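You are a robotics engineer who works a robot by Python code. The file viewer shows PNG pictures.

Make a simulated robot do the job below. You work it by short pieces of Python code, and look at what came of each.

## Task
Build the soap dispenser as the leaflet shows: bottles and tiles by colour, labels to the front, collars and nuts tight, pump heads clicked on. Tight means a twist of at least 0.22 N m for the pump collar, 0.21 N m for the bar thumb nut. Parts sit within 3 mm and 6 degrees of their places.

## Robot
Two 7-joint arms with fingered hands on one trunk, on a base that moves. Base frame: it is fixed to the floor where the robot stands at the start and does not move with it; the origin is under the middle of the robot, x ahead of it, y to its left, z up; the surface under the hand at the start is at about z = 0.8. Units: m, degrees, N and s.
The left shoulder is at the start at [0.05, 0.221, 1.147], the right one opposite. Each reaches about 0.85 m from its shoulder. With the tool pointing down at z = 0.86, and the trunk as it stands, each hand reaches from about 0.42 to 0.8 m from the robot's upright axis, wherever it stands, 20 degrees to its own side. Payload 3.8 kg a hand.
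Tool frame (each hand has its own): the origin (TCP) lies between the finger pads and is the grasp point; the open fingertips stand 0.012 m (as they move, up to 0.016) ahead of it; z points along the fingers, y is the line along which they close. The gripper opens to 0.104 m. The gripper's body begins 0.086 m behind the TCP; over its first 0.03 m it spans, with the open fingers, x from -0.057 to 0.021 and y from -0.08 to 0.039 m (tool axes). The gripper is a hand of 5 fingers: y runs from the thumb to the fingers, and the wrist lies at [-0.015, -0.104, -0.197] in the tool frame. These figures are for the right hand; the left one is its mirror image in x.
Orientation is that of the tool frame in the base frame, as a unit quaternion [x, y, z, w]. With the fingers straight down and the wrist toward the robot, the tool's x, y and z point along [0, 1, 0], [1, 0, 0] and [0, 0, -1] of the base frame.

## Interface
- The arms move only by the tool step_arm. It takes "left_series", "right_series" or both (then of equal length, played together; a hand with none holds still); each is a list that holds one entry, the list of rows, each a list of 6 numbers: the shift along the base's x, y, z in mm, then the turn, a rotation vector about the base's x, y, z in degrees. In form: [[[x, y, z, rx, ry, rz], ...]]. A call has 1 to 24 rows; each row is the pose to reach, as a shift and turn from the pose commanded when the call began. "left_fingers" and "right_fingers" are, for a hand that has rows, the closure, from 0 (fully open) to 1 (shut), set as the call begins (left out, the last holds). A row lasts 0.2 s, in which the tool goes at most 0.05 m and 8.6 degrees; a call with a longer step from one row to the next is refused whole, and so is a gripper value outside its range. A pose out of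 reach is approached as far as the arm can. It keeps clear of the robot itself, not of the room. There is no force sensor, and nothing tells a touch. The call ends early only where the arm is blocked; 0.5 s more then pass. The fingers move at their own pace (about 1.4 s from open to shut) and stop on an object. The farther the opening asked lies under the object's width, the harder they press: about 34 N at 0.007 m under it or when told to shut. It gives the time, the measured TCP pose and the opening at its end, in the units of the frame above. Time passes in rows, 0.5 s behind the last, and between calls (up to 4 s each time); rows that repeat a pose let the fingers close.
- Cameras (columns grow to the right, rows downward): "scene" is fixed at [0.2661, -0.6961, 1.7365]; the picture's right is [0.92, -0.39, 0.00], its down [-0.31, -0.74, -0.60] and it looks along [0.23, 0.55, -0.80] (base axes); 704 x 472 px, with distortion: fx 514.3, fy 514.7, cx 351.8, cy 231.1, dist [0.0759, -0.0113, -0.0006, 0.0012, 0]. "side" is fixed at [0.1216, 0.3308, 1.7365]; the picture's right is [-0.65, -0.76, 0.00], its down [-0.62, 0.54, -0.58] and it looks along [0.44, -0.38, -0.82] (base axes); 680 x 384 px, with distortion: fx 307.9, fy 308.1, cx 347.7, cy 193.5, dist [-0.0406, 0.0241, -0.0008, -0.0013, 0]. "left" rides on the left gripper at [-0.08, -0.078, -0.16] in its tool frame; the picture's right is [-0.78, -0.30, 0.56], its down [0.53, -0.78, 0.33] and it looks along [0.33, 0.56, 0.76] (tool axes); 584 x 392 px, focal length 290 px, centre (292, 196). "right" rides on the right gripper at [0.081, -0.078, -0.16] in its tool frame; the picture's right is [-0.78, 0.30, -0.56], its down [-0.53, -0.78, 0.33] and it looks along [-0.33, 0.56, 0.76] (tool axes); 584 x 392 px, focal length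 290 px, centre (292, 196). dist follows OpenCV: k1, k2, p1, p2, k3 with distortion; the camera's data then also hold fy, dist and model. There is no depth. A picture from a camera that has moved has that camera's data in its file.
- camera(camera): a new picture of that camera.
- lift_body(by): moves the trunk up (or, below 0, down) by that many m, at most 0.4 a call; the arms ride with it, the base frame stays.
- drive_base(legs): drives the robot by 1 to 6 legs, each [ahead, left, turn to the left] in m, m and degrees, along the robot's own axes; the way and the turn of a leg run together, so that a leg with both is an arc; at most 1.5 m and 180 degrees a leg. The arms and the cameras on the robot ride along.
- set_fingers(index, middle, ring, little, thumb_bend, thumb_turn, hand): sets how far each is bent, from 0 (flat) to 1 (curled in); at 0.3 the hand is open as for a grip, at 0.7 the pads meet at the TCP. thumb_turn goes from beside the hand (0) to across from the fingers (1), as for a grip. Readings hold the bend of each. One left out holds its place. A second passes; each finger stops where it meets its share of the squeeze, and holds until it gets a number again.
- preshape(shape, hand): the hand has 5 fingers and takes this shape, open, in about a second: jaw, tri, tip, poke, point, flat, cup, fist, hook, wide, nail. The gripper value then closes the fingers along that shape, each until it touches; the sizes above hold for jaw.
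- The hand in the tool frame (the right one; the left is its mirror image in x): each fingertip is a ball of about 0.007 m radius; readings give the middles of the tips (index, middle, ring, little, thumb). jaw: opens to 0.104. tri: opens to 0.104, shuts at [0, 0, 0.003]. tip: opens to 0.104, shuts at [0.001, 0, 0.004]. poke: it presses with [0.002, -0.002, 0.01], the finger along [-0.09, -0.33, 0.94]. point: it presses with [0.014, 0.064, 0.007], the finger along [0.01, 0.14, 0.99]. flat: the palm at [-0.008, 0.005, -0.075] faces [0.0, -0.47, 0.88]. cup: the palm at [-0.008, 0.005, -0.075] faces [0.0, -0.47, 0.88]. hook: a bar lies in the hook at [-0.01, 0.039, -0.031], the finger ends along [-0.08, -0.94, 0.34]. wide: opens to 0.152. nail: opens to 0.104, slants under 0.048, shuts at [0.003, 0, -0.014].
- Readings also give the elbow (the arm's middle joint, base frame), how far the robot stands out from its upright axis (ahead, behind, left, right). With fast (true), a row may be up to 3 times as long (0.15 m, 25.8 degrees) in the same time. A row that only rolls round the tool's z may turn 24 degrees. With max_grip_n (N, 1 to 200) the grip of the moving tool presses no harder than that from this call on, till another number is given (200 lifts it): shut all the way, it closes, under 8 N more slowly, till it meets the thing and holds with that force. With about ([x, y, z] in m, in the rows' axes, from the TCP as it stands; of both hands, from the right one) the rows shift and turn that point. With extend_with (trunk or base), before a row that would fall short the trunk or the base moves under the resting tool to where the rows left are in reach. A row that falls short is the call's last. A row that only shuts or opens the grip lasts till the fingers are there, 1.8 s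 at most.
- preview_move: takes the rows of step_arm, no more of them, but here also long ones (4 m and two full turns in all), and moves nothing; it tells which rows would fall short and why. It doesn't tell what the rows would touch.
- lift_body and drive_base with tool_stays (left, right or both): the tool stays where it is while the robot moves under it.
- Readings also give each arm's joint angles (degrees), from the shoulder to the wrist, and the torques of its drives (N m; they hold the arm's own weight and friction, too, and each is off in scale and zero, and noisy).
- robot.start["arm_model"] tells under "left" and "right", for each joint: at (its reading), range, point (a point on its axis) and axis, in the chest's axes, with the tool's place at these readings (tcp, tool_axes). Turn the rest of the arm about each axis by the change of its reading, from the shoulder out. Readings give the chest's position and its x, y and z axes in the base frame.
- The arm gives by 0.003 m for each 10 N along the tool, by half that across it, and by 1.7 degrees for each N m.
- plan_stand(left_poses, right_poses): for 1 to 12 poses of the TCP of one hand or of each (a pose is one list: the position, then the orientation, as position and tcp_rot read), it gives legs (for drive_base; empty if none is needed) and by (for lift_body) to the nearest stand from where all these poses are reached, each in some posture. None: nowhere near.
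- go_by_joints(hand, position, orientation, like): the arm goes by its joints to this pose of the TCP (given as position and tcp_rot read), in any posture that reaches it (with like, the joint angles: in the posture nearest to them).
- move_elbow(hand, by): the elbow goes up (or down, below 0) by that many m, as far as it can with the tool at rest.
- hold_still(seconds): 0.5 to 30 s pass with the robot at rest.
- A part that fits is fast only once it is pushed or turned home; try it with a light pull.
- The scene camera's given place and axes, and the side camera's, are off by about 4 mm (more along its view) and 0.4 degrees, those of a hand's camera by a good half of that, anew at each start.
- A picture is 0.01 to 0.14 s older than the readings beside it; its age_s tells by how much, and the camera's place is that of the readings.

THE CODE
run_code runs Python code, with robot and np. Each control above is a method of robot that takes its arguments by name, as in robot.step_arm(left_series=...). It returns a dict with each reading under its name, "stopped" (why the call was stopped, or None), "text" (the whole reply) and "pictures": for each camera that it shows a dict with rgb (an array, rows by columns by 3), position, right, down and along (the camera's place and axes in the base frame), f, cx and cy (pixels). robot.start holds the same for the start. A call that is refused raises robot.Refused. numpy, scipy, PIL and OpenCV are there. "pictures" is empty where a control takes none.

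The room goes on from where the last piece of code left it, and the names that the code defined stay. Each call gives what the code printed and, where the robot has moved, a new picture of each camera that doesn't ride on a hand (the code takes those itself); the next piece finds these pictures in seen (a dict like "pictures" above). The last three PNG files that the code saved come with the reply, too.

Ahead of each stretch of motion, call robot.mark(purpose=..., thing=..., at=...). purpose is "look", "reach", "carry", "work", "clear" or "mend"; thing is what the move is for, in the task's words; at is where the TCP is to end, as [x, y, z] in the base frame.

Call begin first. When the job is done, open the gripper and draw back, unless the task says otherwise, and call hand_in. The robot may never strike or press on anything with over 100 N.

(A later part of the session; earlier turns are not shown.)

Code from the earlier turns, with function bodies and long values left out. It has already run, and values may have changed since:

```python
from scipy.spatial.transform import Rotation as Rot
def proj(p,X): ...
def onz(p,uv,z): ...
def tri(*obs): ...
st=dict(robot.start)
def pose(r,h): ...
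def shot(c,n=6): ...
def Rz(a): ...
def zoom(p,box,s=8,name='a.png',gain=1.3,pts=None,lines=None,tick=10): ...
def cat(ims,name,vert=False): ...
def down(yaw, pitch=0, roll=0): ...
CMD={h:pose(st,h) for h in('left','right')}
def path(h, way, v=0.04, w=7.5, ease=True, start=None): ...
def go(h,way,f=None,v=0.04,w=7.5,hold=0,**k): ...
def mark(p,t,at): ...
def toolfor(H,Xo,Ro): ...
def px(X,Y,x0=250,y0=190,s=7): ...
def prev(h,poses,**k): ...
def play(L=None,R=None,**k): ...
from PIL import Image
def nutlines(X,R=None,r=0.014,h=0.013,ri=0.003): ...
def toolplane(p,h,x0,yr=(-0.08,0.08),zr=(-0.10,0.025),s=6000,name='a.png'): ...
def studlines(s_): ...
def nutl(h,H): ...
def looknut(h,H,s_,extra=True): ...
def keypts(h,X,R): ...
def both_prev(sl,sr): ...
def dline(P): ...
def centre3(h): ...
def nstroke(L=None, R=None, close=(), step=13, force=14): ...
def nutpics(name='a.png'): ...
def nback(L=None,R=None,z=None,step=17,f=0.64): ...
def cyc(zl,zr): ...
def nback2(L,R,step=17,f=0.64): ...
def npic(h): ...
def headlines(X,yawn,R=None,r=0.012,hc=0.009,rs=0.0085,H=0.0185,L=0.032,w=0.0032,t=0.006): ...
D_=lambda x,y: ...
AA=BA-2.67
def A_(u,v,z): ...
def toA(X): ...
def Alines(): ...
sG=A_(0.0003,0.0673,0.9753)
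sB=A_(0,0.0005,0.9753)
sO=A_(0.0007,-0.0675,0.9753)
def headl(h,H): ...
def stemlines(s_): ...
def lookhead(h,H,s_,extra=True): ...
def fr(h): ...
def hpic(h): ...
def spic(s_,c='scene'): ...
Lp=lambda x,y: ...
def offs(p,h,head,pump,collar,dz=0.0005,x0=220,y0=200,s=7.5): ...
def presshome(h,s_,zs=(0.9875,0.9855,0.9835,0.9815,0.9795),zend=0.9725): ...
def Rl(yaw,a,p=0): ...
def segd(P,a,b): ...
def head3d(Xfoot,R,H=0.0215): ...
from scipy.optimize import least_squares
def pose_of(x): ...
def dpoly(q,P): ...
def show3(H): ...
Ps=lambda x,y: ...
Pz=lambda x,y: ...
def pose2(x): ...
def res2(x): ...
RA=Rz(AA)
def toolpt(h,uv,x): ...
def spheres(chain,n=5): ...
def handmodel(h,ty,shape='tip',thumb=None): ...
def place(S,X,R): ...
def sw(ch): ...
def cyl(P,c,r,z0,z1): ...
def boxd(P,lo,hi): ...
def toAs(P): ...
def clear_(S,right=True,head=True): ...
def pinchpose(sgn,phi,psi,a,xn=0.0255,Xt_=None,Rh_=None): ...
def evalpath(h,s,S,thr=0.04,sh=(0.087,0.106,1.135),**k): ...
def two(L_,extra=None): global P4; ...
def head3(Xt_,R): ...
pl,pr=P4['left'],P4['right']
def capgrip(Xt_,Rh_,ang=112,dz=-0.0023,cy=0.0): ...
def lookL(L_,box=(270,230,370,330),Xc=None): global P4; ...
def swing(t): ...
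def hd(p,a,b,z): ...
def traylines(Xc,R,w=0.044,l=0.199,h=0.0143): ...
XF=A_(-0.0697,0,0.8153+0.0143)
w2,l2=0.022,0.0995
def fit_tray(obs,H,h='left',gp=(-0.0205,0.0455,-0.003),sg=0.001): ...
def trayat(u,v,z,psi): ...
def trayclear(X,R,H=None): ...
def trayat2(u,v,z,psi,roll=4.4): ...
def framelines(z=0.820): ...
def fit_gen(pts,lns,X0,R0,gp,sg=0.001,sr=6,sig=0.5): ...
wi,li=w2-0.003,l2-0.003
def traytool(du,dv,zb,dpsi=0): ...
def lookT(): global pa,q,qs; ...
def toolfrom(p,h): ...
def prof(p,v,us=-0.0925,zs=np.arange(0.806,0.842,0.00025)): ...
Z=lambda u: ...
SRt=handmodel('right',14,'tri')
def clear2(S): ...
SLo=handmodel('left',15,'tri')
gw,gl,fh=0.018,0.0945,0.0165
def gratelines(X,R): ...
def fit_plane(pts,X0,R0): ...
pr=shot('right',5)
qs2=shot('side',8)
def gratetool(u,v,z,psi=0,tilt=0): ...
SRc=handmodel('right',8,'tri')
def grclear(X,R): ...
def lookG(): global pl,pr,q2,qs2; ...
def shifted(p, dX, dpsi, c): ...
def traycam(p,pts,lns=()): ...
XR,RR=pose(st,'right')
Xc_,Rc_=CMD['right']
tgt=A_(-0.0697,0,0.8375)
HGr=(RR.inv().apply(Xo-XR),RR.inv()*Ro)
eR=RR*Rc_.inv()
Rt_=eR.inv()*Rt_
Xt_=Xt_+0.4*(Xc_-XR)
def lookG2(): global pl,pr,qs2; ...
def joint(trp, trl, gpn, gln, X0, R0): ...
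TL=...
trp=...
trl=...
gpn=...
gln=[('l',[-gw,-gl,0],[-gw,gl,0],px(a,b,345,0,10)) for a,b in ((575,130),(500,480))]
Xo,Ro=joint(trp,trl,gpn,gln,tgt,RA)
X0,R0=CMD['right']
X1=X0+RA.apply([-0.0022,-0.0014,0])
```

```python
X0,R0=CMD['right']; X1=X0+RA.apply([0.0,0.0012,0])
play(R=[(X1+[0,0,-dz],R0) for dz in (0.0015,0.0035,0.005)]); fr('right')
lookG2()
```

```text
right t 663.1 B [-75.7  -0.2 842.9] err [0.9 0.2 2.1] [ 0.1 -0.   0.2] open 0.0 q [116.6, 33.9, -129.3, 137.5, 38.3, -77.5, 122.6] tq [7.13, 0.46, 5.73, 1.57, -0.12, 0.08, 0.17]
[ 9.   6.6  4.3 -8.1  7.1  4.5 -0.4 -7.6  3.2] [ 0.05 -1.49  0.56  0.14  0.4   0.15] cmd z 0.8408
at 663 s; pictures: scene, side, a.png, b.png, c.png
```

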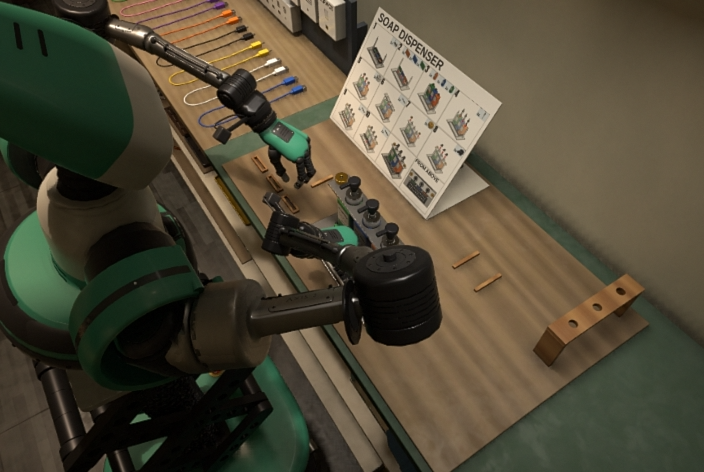

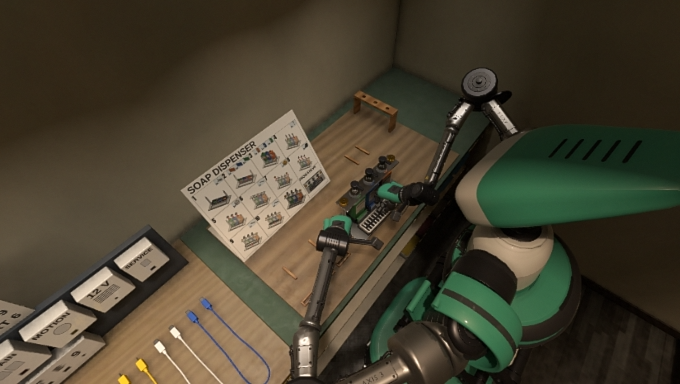

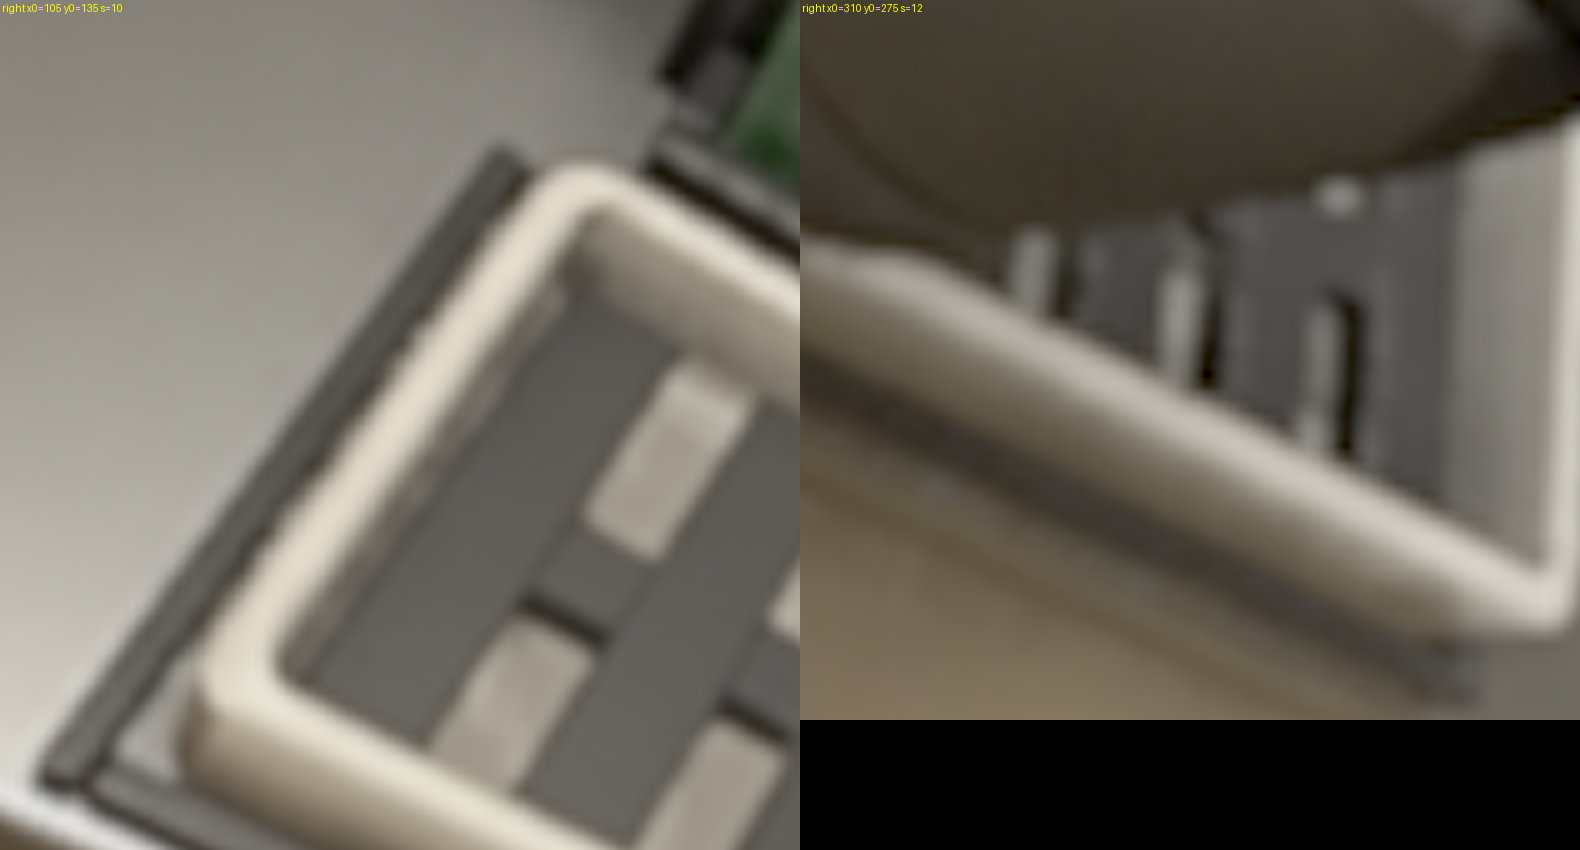

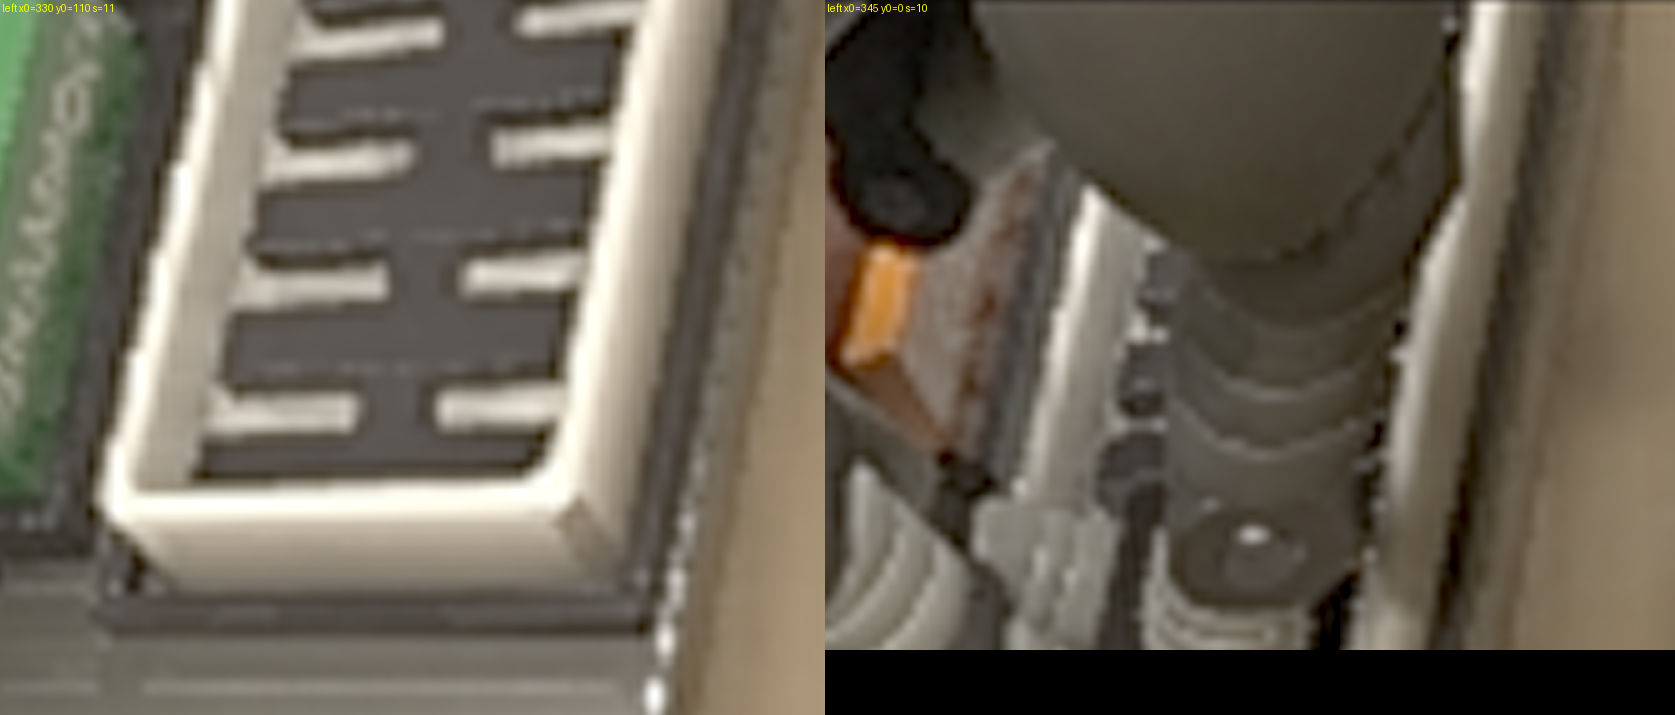

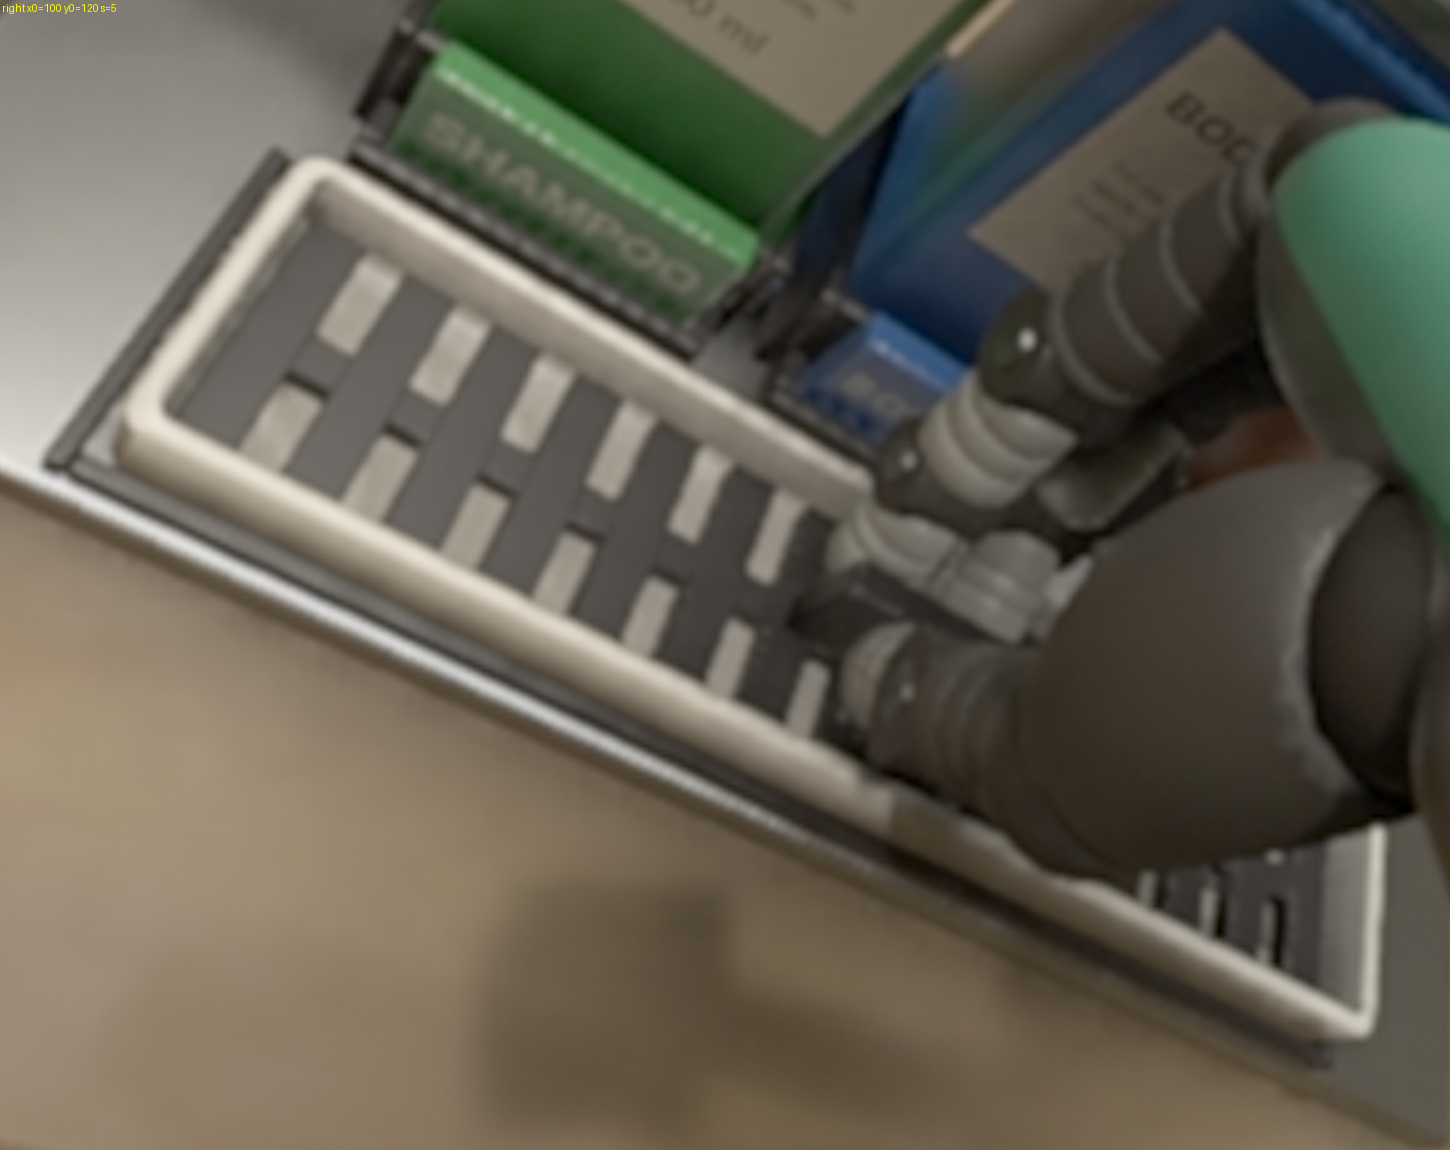

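```python
X0,R0=CMD['right']; X1=X0+[0,0,0.0015]
mark('clear','grate',A_(-0.03,-0.22,1.04))
play(R=[(X1,R0),(X1+RA.apply([-0.0005,0,0.0005]),R0),(X1+RA.apply([-0.0015,0,0.001]),R0)],rf=0.895); fr('right')
ft=np.array(st['right_fingertips'])
if ft[0,1]-ft[4,1]>0.0205:
    play(R=[(X1+RA.apply(d),R0) for d in ([-0.0015,0,0.005],[-0.002,0,0.014],[-0.007,0.004,0.027],[-0.013,0.012,0.04])]); fr('right')
pr=shot('right',6); pl=shot('left',6)
zoom(pr,(90,130,400,370),4.8,'a.png',gain=1.6); zoom(pl,(250,0,450,200),4.5,'b.png',gain=1.7)
```

```text
right t 664.2 B [-79.   -0.4 841.6] err [-0.8 -0.3 -1.7] [0.  0.  0.2] open 0.0095 q [117.1, 33.5, -129.7, 137.8, 38.5, -77.5, 123.2] tq [8.03, 0.12, 6.72, 1.92, -0.26, -0.23, 0.17]
[  8.9  12.6   3.   -8.7  12.3   3.8   0.2 -11.1   3.3] [-1.26 -2.33  5.4   0.07  0.41  0.11] cmd z 0.8433
right t 666.2 B [-86.7  13.7 883.4] err [2.1 1.8 1.1] [0.  0.  0.2] open 0.0107 q [120.5, 33.1, -124.1, 140.0, 46.4, -80.0, 121.5] tq [8.21, 1.18, 7.29, 0.82, -0.34, -0.43, 0.14]
[  8.3  13.5   3.9  -9.   11.2   3.9   0.3 -13.8   3.3] [-1.33 -3.12  7.09  0.06  0.41  0.12] cmd z 0.8823
at 666 s; pictures: scene, side, a.png, b.png
```

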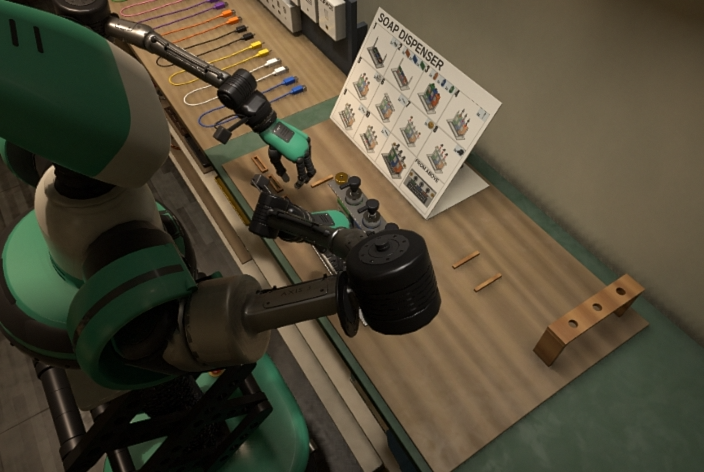

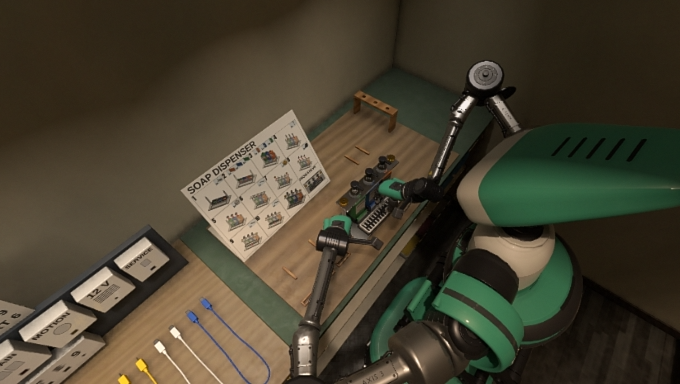

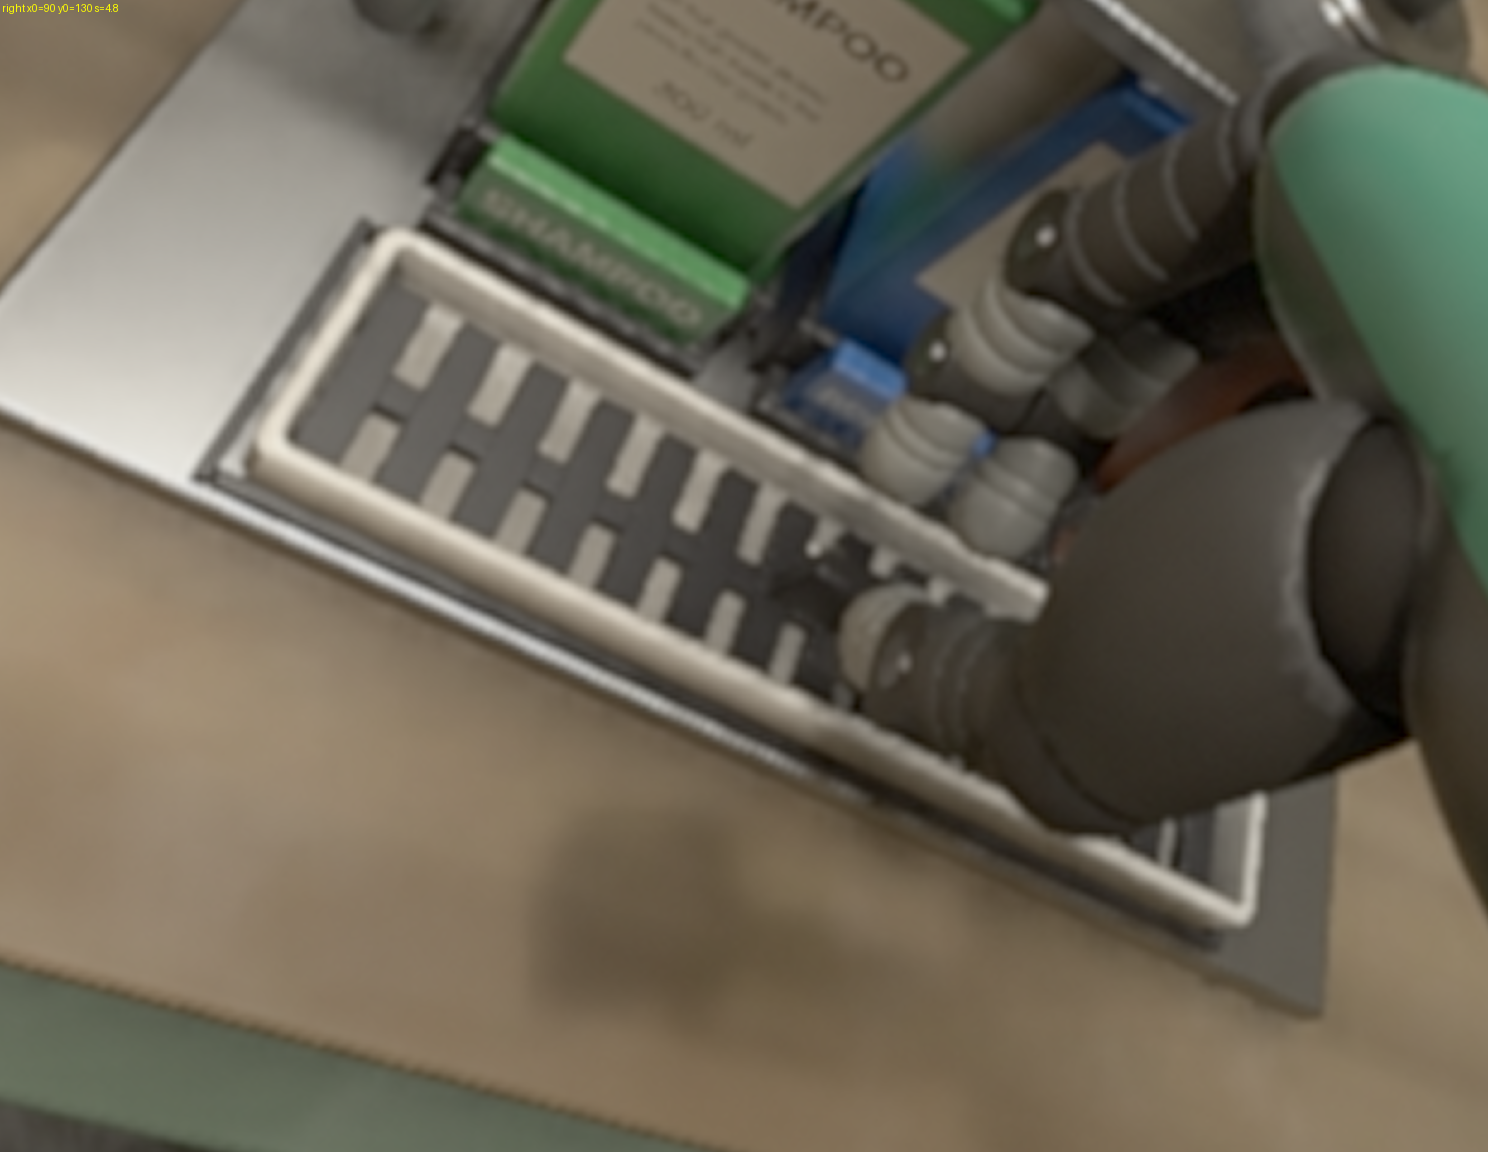

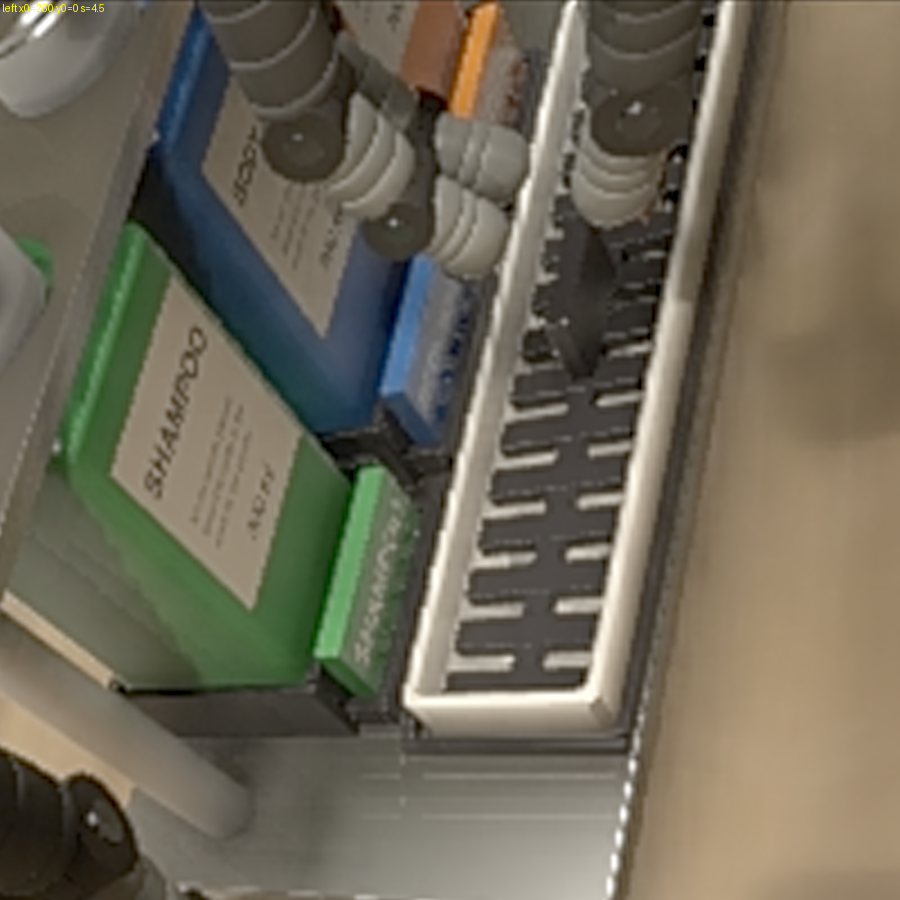

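```python
R0=CMD['right'][1]
w1=[(A_(-0.089,0.03,0.92),R0),(A_(-0.09,0.036,0.98),R0),(A_(-0.08,0.025,1.035),R0)]
w2=[(A_(-0.035,-0.09,1.055),down(AA+22,2)),(A_(-0.035,-0.23,1.04),down(AA+42))]
s1=path('right',w1,v=0.035); s2=path('right',w2,v=0.04,start=s1[-1])
SRo=handmodel('right',27,'tri')
print([round(1000*min(clear2(place(SRt,X,R)).values())) for X,R in s1],[round(1000*min(clear2(place(SRo,X,R)).values())) for X,R in s2])
print([round(float(np.linalg.norm(keypts('right',X,R)[1]-[0.168,-0.329,1.135])),3) for X,R in s1+s2])
prev('right',s1+s2)
```

```text
[16, 21, 22, 28, 40, 47] [43, 47, 52, 56, 58, 74, 92, 102, 107]
[0.263, 0.264, 0.266, 0.271, 0.277, 0.28, 0.274, 0.27, 0.276, 0.291, 0.299, 0.311, 0.33, 0.346, 0.353]
every row is in reach
at 666 s; pictures: scene, side
```

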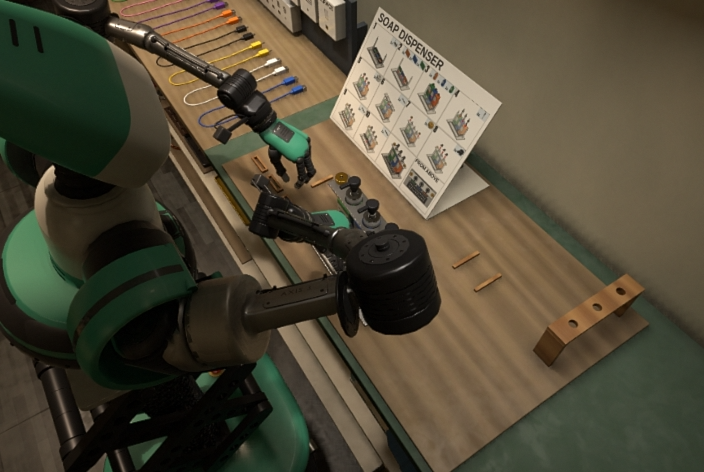

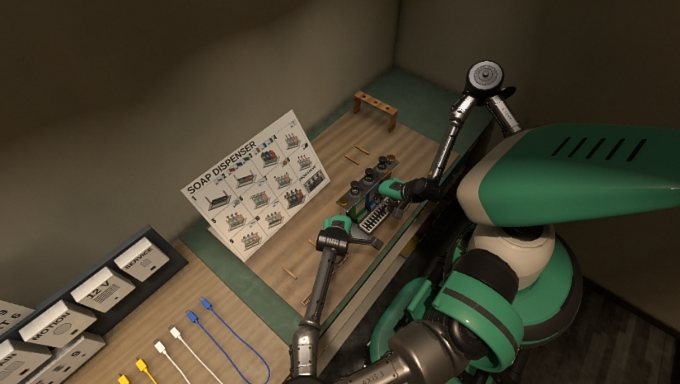

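```python
w2=0.022
play(R=s1); PF1=shot('right',6)
play(R=s2,rf=0.5)
PF={c:shot(c,10) for c in ('scene','side','left','right')}
Ln=[]
for s_ in (sG,sB,sO): Ln+=head3(np.r_[s_[:2],0.985],Rz(AA+180))
zoom(PF1,(100,120,400,392),4.5,'a.png',gain=1.5,lines=Ln)
cat([zoom(PF['scene'],(295,160,430,330),5.5,None,gain=1.4),zoom(PF['side'],(325,145,420,250),8.5,None,gain=1.4)],'b.png')
zoom(PF['left'],(60,0,460,260),3.6,'c.png',gain=1.5,lines=Ln)
```

```text
right t 668.4 B [ -83.7   22.9 1035.7] err [ 0.6 -0.   0.7] [0.  0.  0.2] open 0.0107 q [136.1, 39.5, -104.1, 137.9, 76.6, -84.6, 104.0] tq [6.79, -0.01, 6.98, -3.5, -0.5, -0.11, 0.26]
right t 670.6 B [ -50.7 -232.7 1040.8] err [0.3 1.1 0.8] [-0.3  0.2  0.3] open 0.0501 q [128.1, 94.7, -101.2, 121.8, 104.8, -70.6, -11.0] tq [4.24, -4.52, 9.16, -0.12, 0.13, 0.96, 0.28]
at 671 s; pictures: scene, side, a.png, b.png, c.png
```

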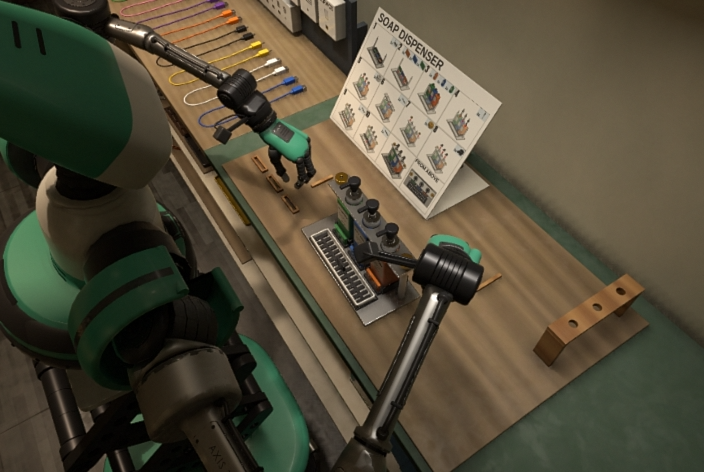

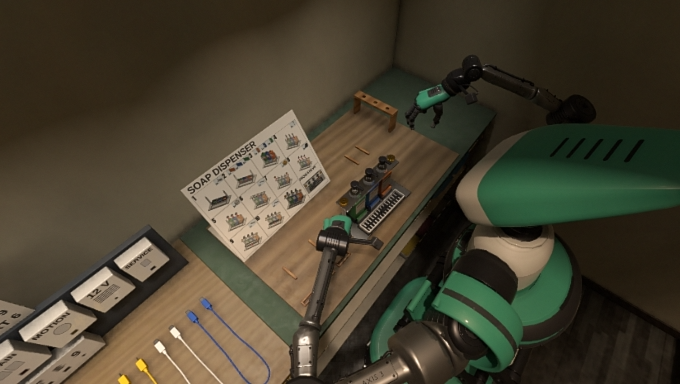

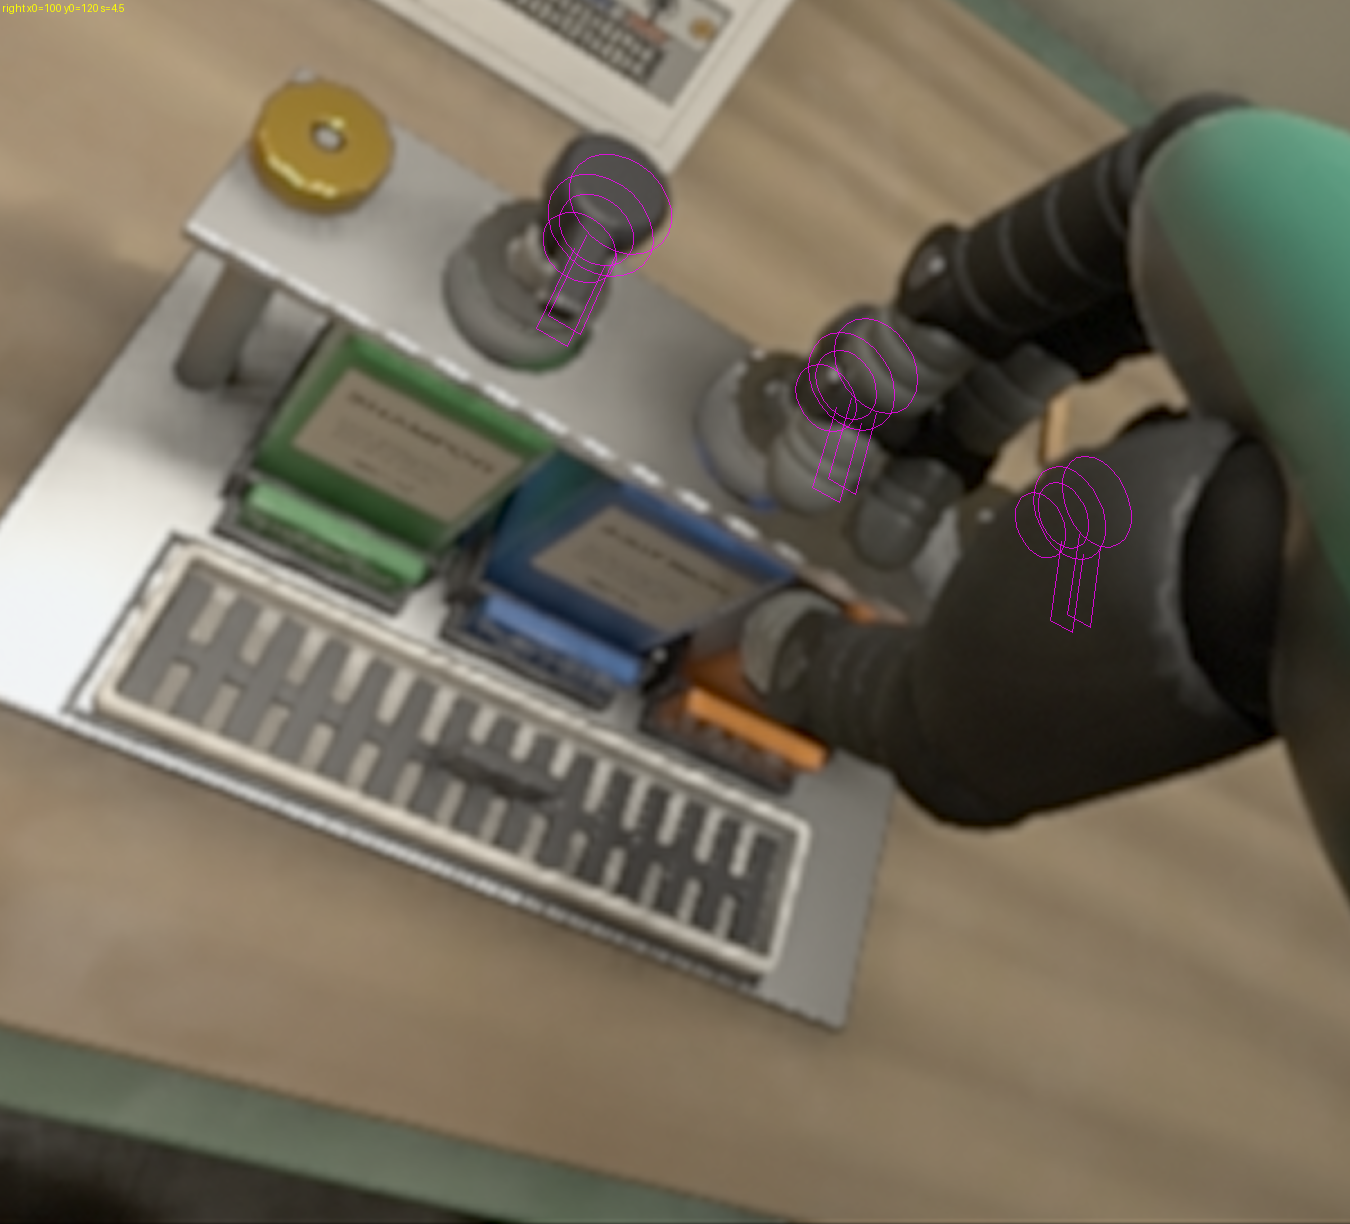

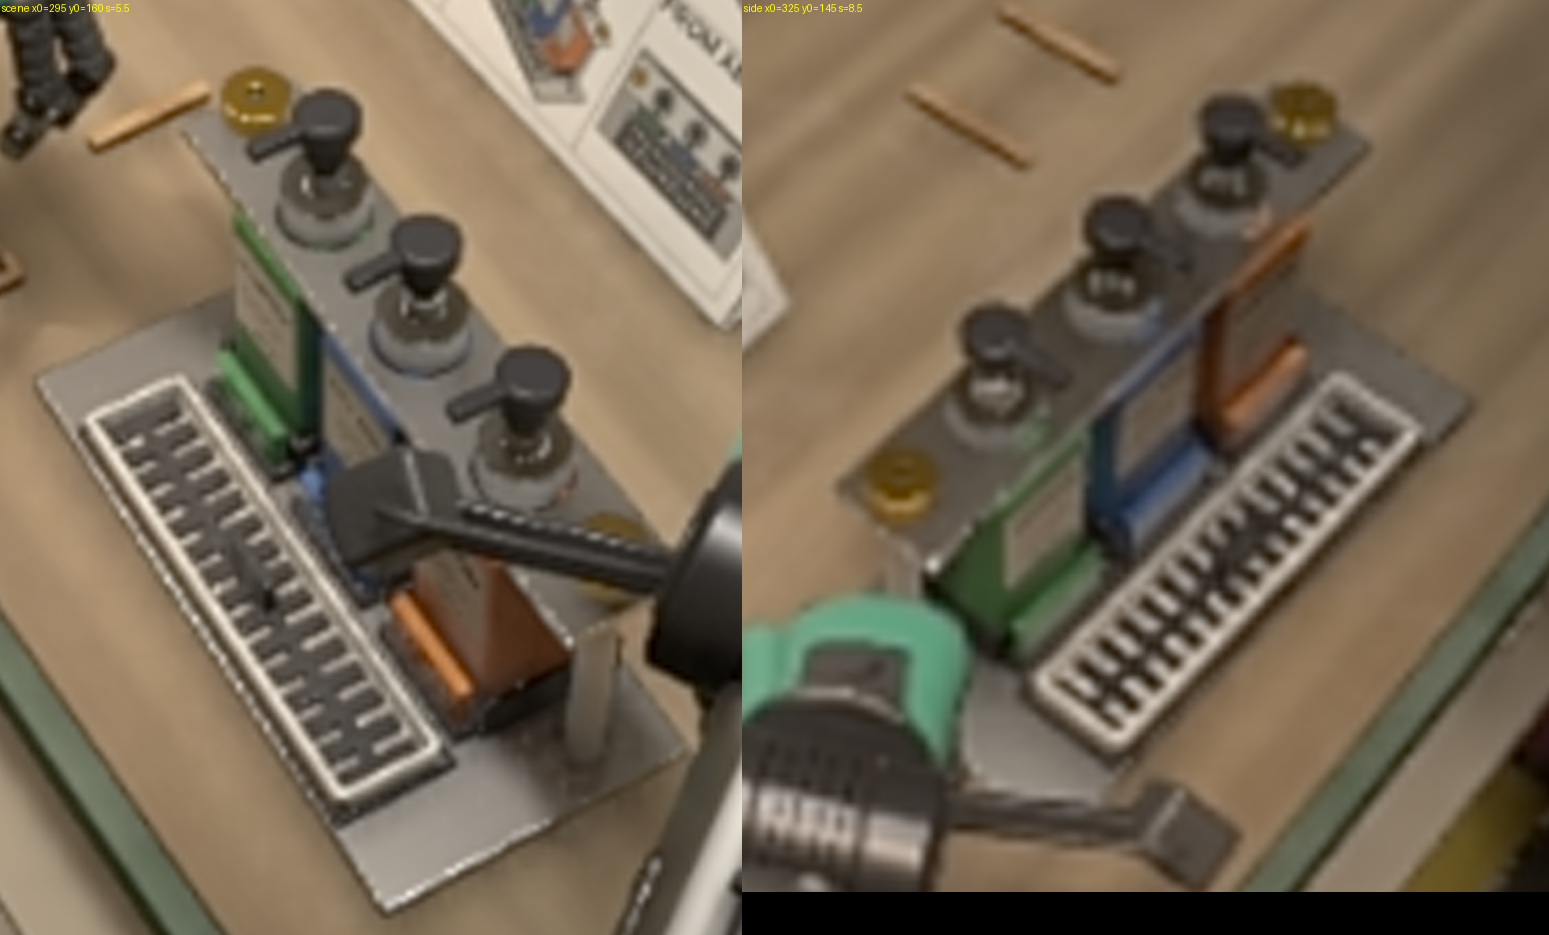

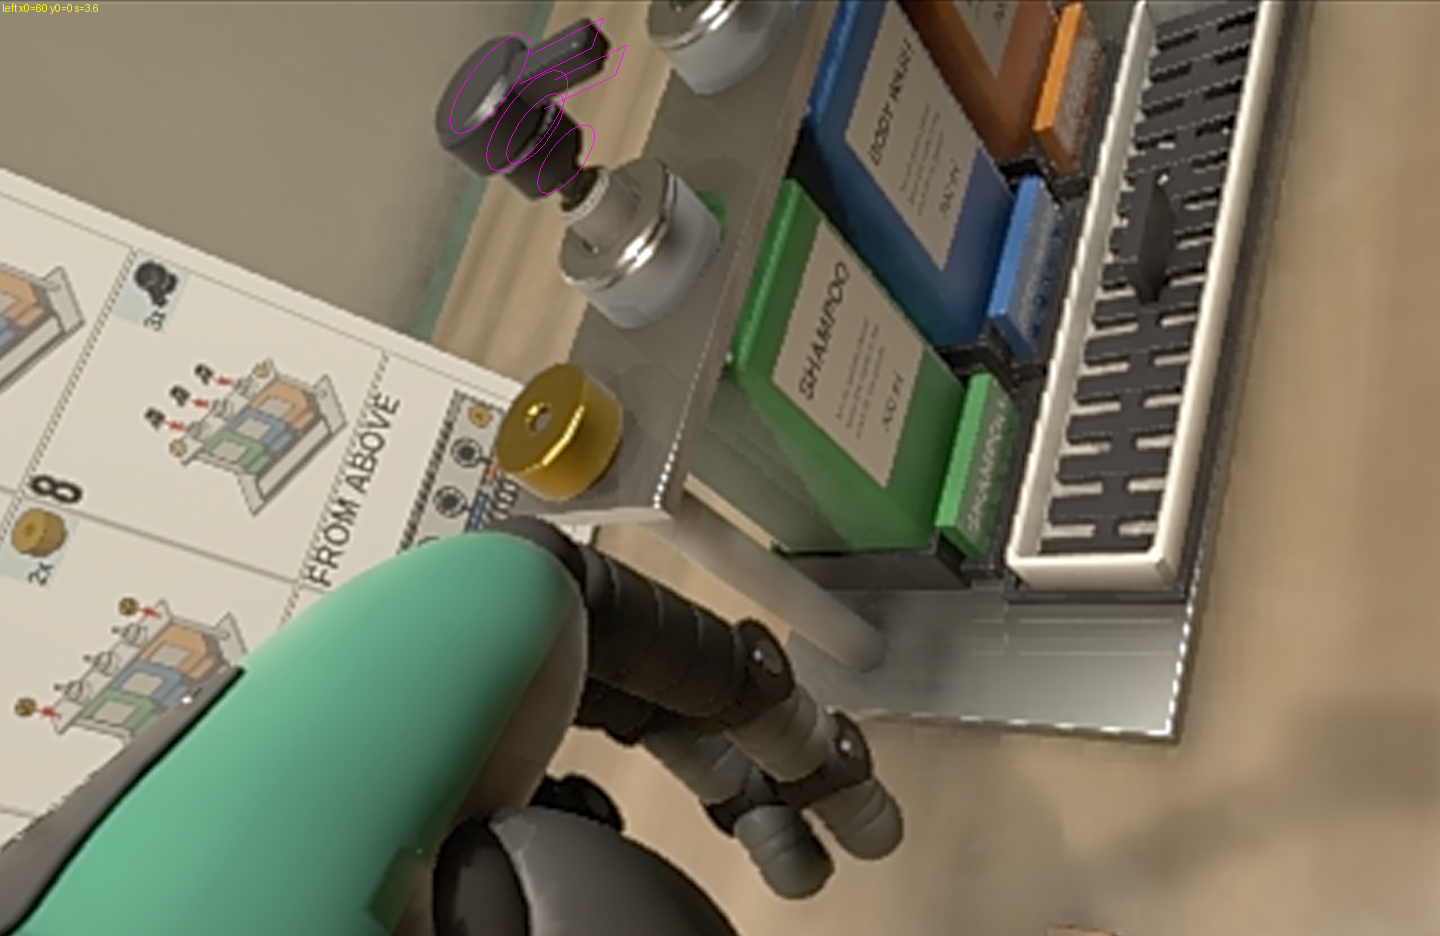

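```python
cat([zoom(PF['scene'],(335,168,405,258),10,None,gain=1.7),zoom(PF['side'],(343,150,403,205),15,None,gain=1.7)],'a.png')
cat([zoom(PF1,(190,140,265,210),10,None,gain=2.0),zoom(PF['left'],(172,0,270,98),7.5,None,gain=2.0)],'b.png')
print(toA(sG),toA(sB),toA(sO))
```

```text
[0.0003 0.0673 0.9753] [0.     0.0005 0.9753] [ 0.0007 -0.0675  0.9753]
at 671 s; pictures: a.png, b.png
```

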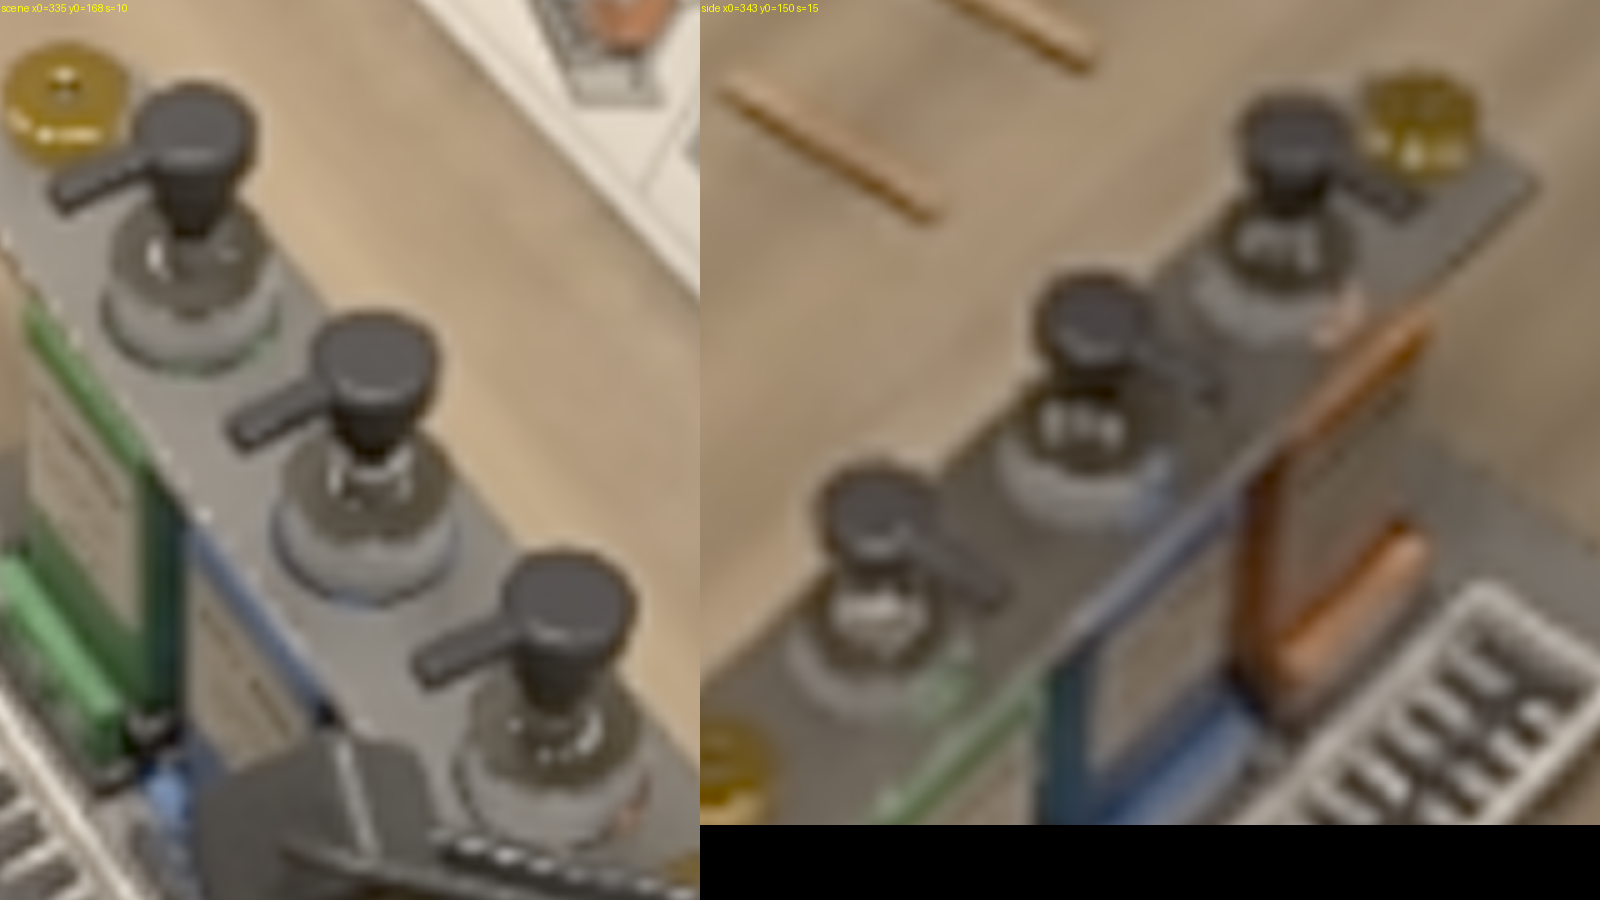

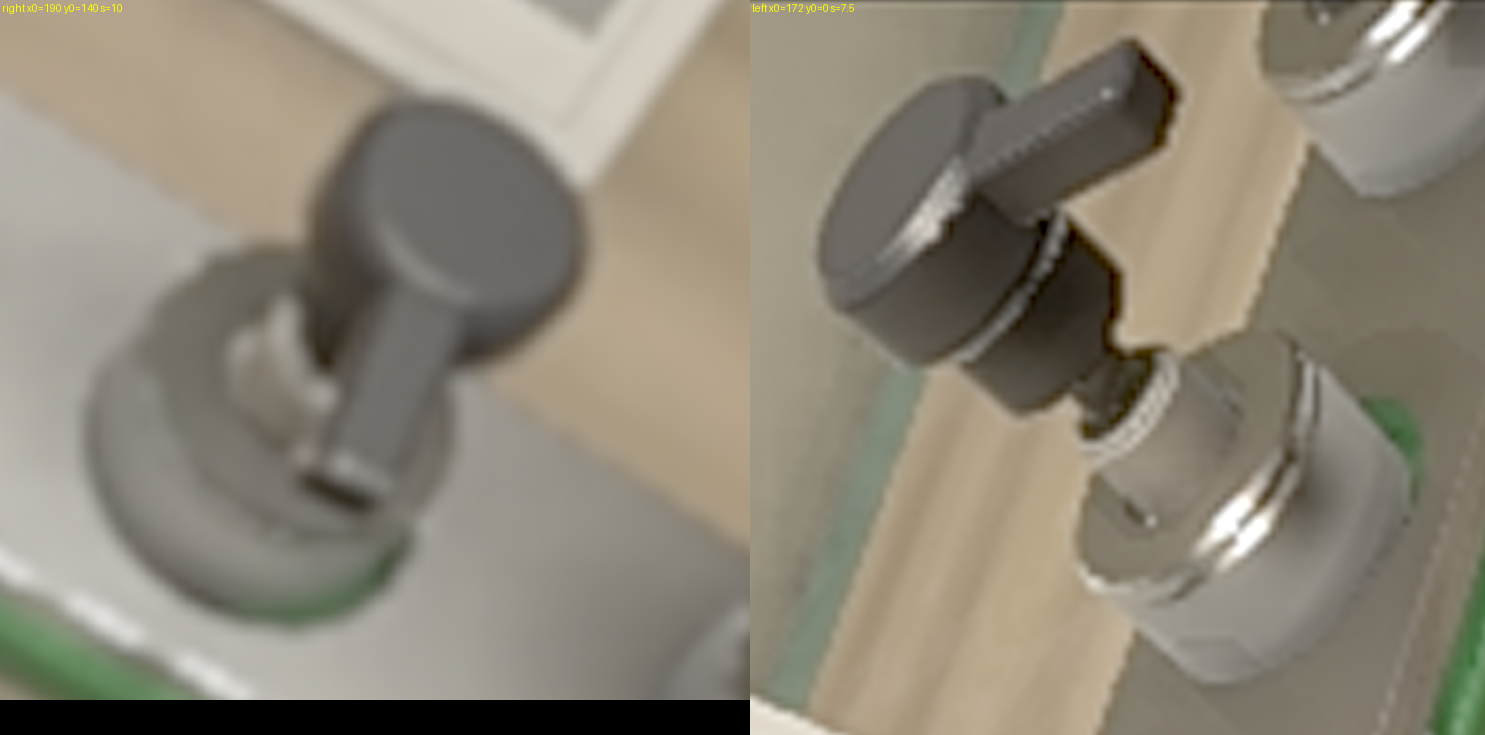

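```python
T=lambda a,b: (lambda r: r[0] if isinstance(r,tuple) else r)(tri((PF['scene'],px(*a,335,168,10)),(PF['side'],px(b[0]-700,b[1],343,150,15))))
for n,cap,col,tip in (('green',((195,128),(880,500)),((191,256),(880,612)),(58,186)),('blue',((375,355),(1096,310)),((365,488),(1092,420)),(234,423)),('orange',((569,597),(1296,130)),((553,733),(1285,238)),(420,665))):
    a=T(*cap); b=T(*col); t=onz(PF['scene'],px(*tip,335,168,10),a[2]-0.001); c=onz(PF['scene'],px(*cap[0],335,168,10),a[2])
    print(n,(toA(a)*1000).round(1),(toA(b)*1000).round(1),'over collar %.1f'%((a[2]-b[2])*1000),'nozzle %.1f'%(np.degrees(np.arctan2(*(t-c)[1::-1]))%360-AA))
Tg=lambda a,b: (lambda r: r[0] if isinstance(r,tuple) else r)(tri((PF1,px(*a,190,140,10)),(PF['left'],px(b[0]-750,b[1],172,0,7.5))))
a=Tg((470,200),(905,182)); b=Tg((300,390),(1192,462)); t=Tg((345,468),(1122,68)); print((toA(a)*1000).round(1),(toA(b)*1000).round(1),(toA(t)*1000).round(1),np.degrees(np.arctan2(*(t-a)[1::-1]))%360-AA)
print(st['left_opening'],st['right_opening'],{k:round(v*1000) for k,v in clear2(place(SLo,*pose(st,'left'))).items()})
```

```text
green [  0.1  69.1 987.3] [ -0.8  69.3 949.6] over collar 37.7 nozzle 177.7
blue [ -0.5   1.4 987. ] [ -1.7   0.4 949.1] over collar 37.9 nozzle 180.1
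orange [ -0.7 -66.  986.8] [ -1.6 -67.8 948.7] over collar 38.1 nozzle 177.6
[  2.1  70.  986.9] [  1.1  70.3 948.8] [-30.3  70.  987.1] 179.9100064123912
0.0171 0.0501 {'bar': 39, 'collar': 93, 'nut': 54, 'heads': 95, 'tiles': 98}
at 671 s; pictures: none, as the robot has not moved
```

```python
Xe=A_(-0.05,0.29,0.99); mark('clear','drip tray',Xe)
go('left',[(Xe,down(AA-50))],f=0.5,v=0.04)
q=shot('scene',6); qs=shot('side',6)
S0=robot.start['pictures']
def crop(a,box,s): 
    im=Image.fromarray((255*(np.clip(np.asarray(a,float),0,255)/255)**(1/1.3)).astype(np.uint8)).crop(box); return im.resize((int(im.width*s),int(im.height*s)),Image.BICUBIC)
cat([crop(S0['scene']['rgb'],(200,0,680,420),1.65),crop(q['rgb'],(200,0,680,420),1.65)],'a.png')
cat([crop(S0['side']['rgb'],(160,70,500,360),2.3),crop(qs['rgb'],(160,70,500,360),2.3)],'b.png')
```

```text
left t 672.2 B [-40.6 288.1 989.8] err [ 1.   1.9 -0.2] [-0.4 -0.  -0.1] open 0.0509 q [122.3, 81.5, -107.1, 125.4, 103.6, -56.5, -11.1] tq [9.86, -3.43, 7.29, -0.96, 0.11, 0.86, 0.12]
at 672 s; pictures: scene, side, a.png, b.png
```

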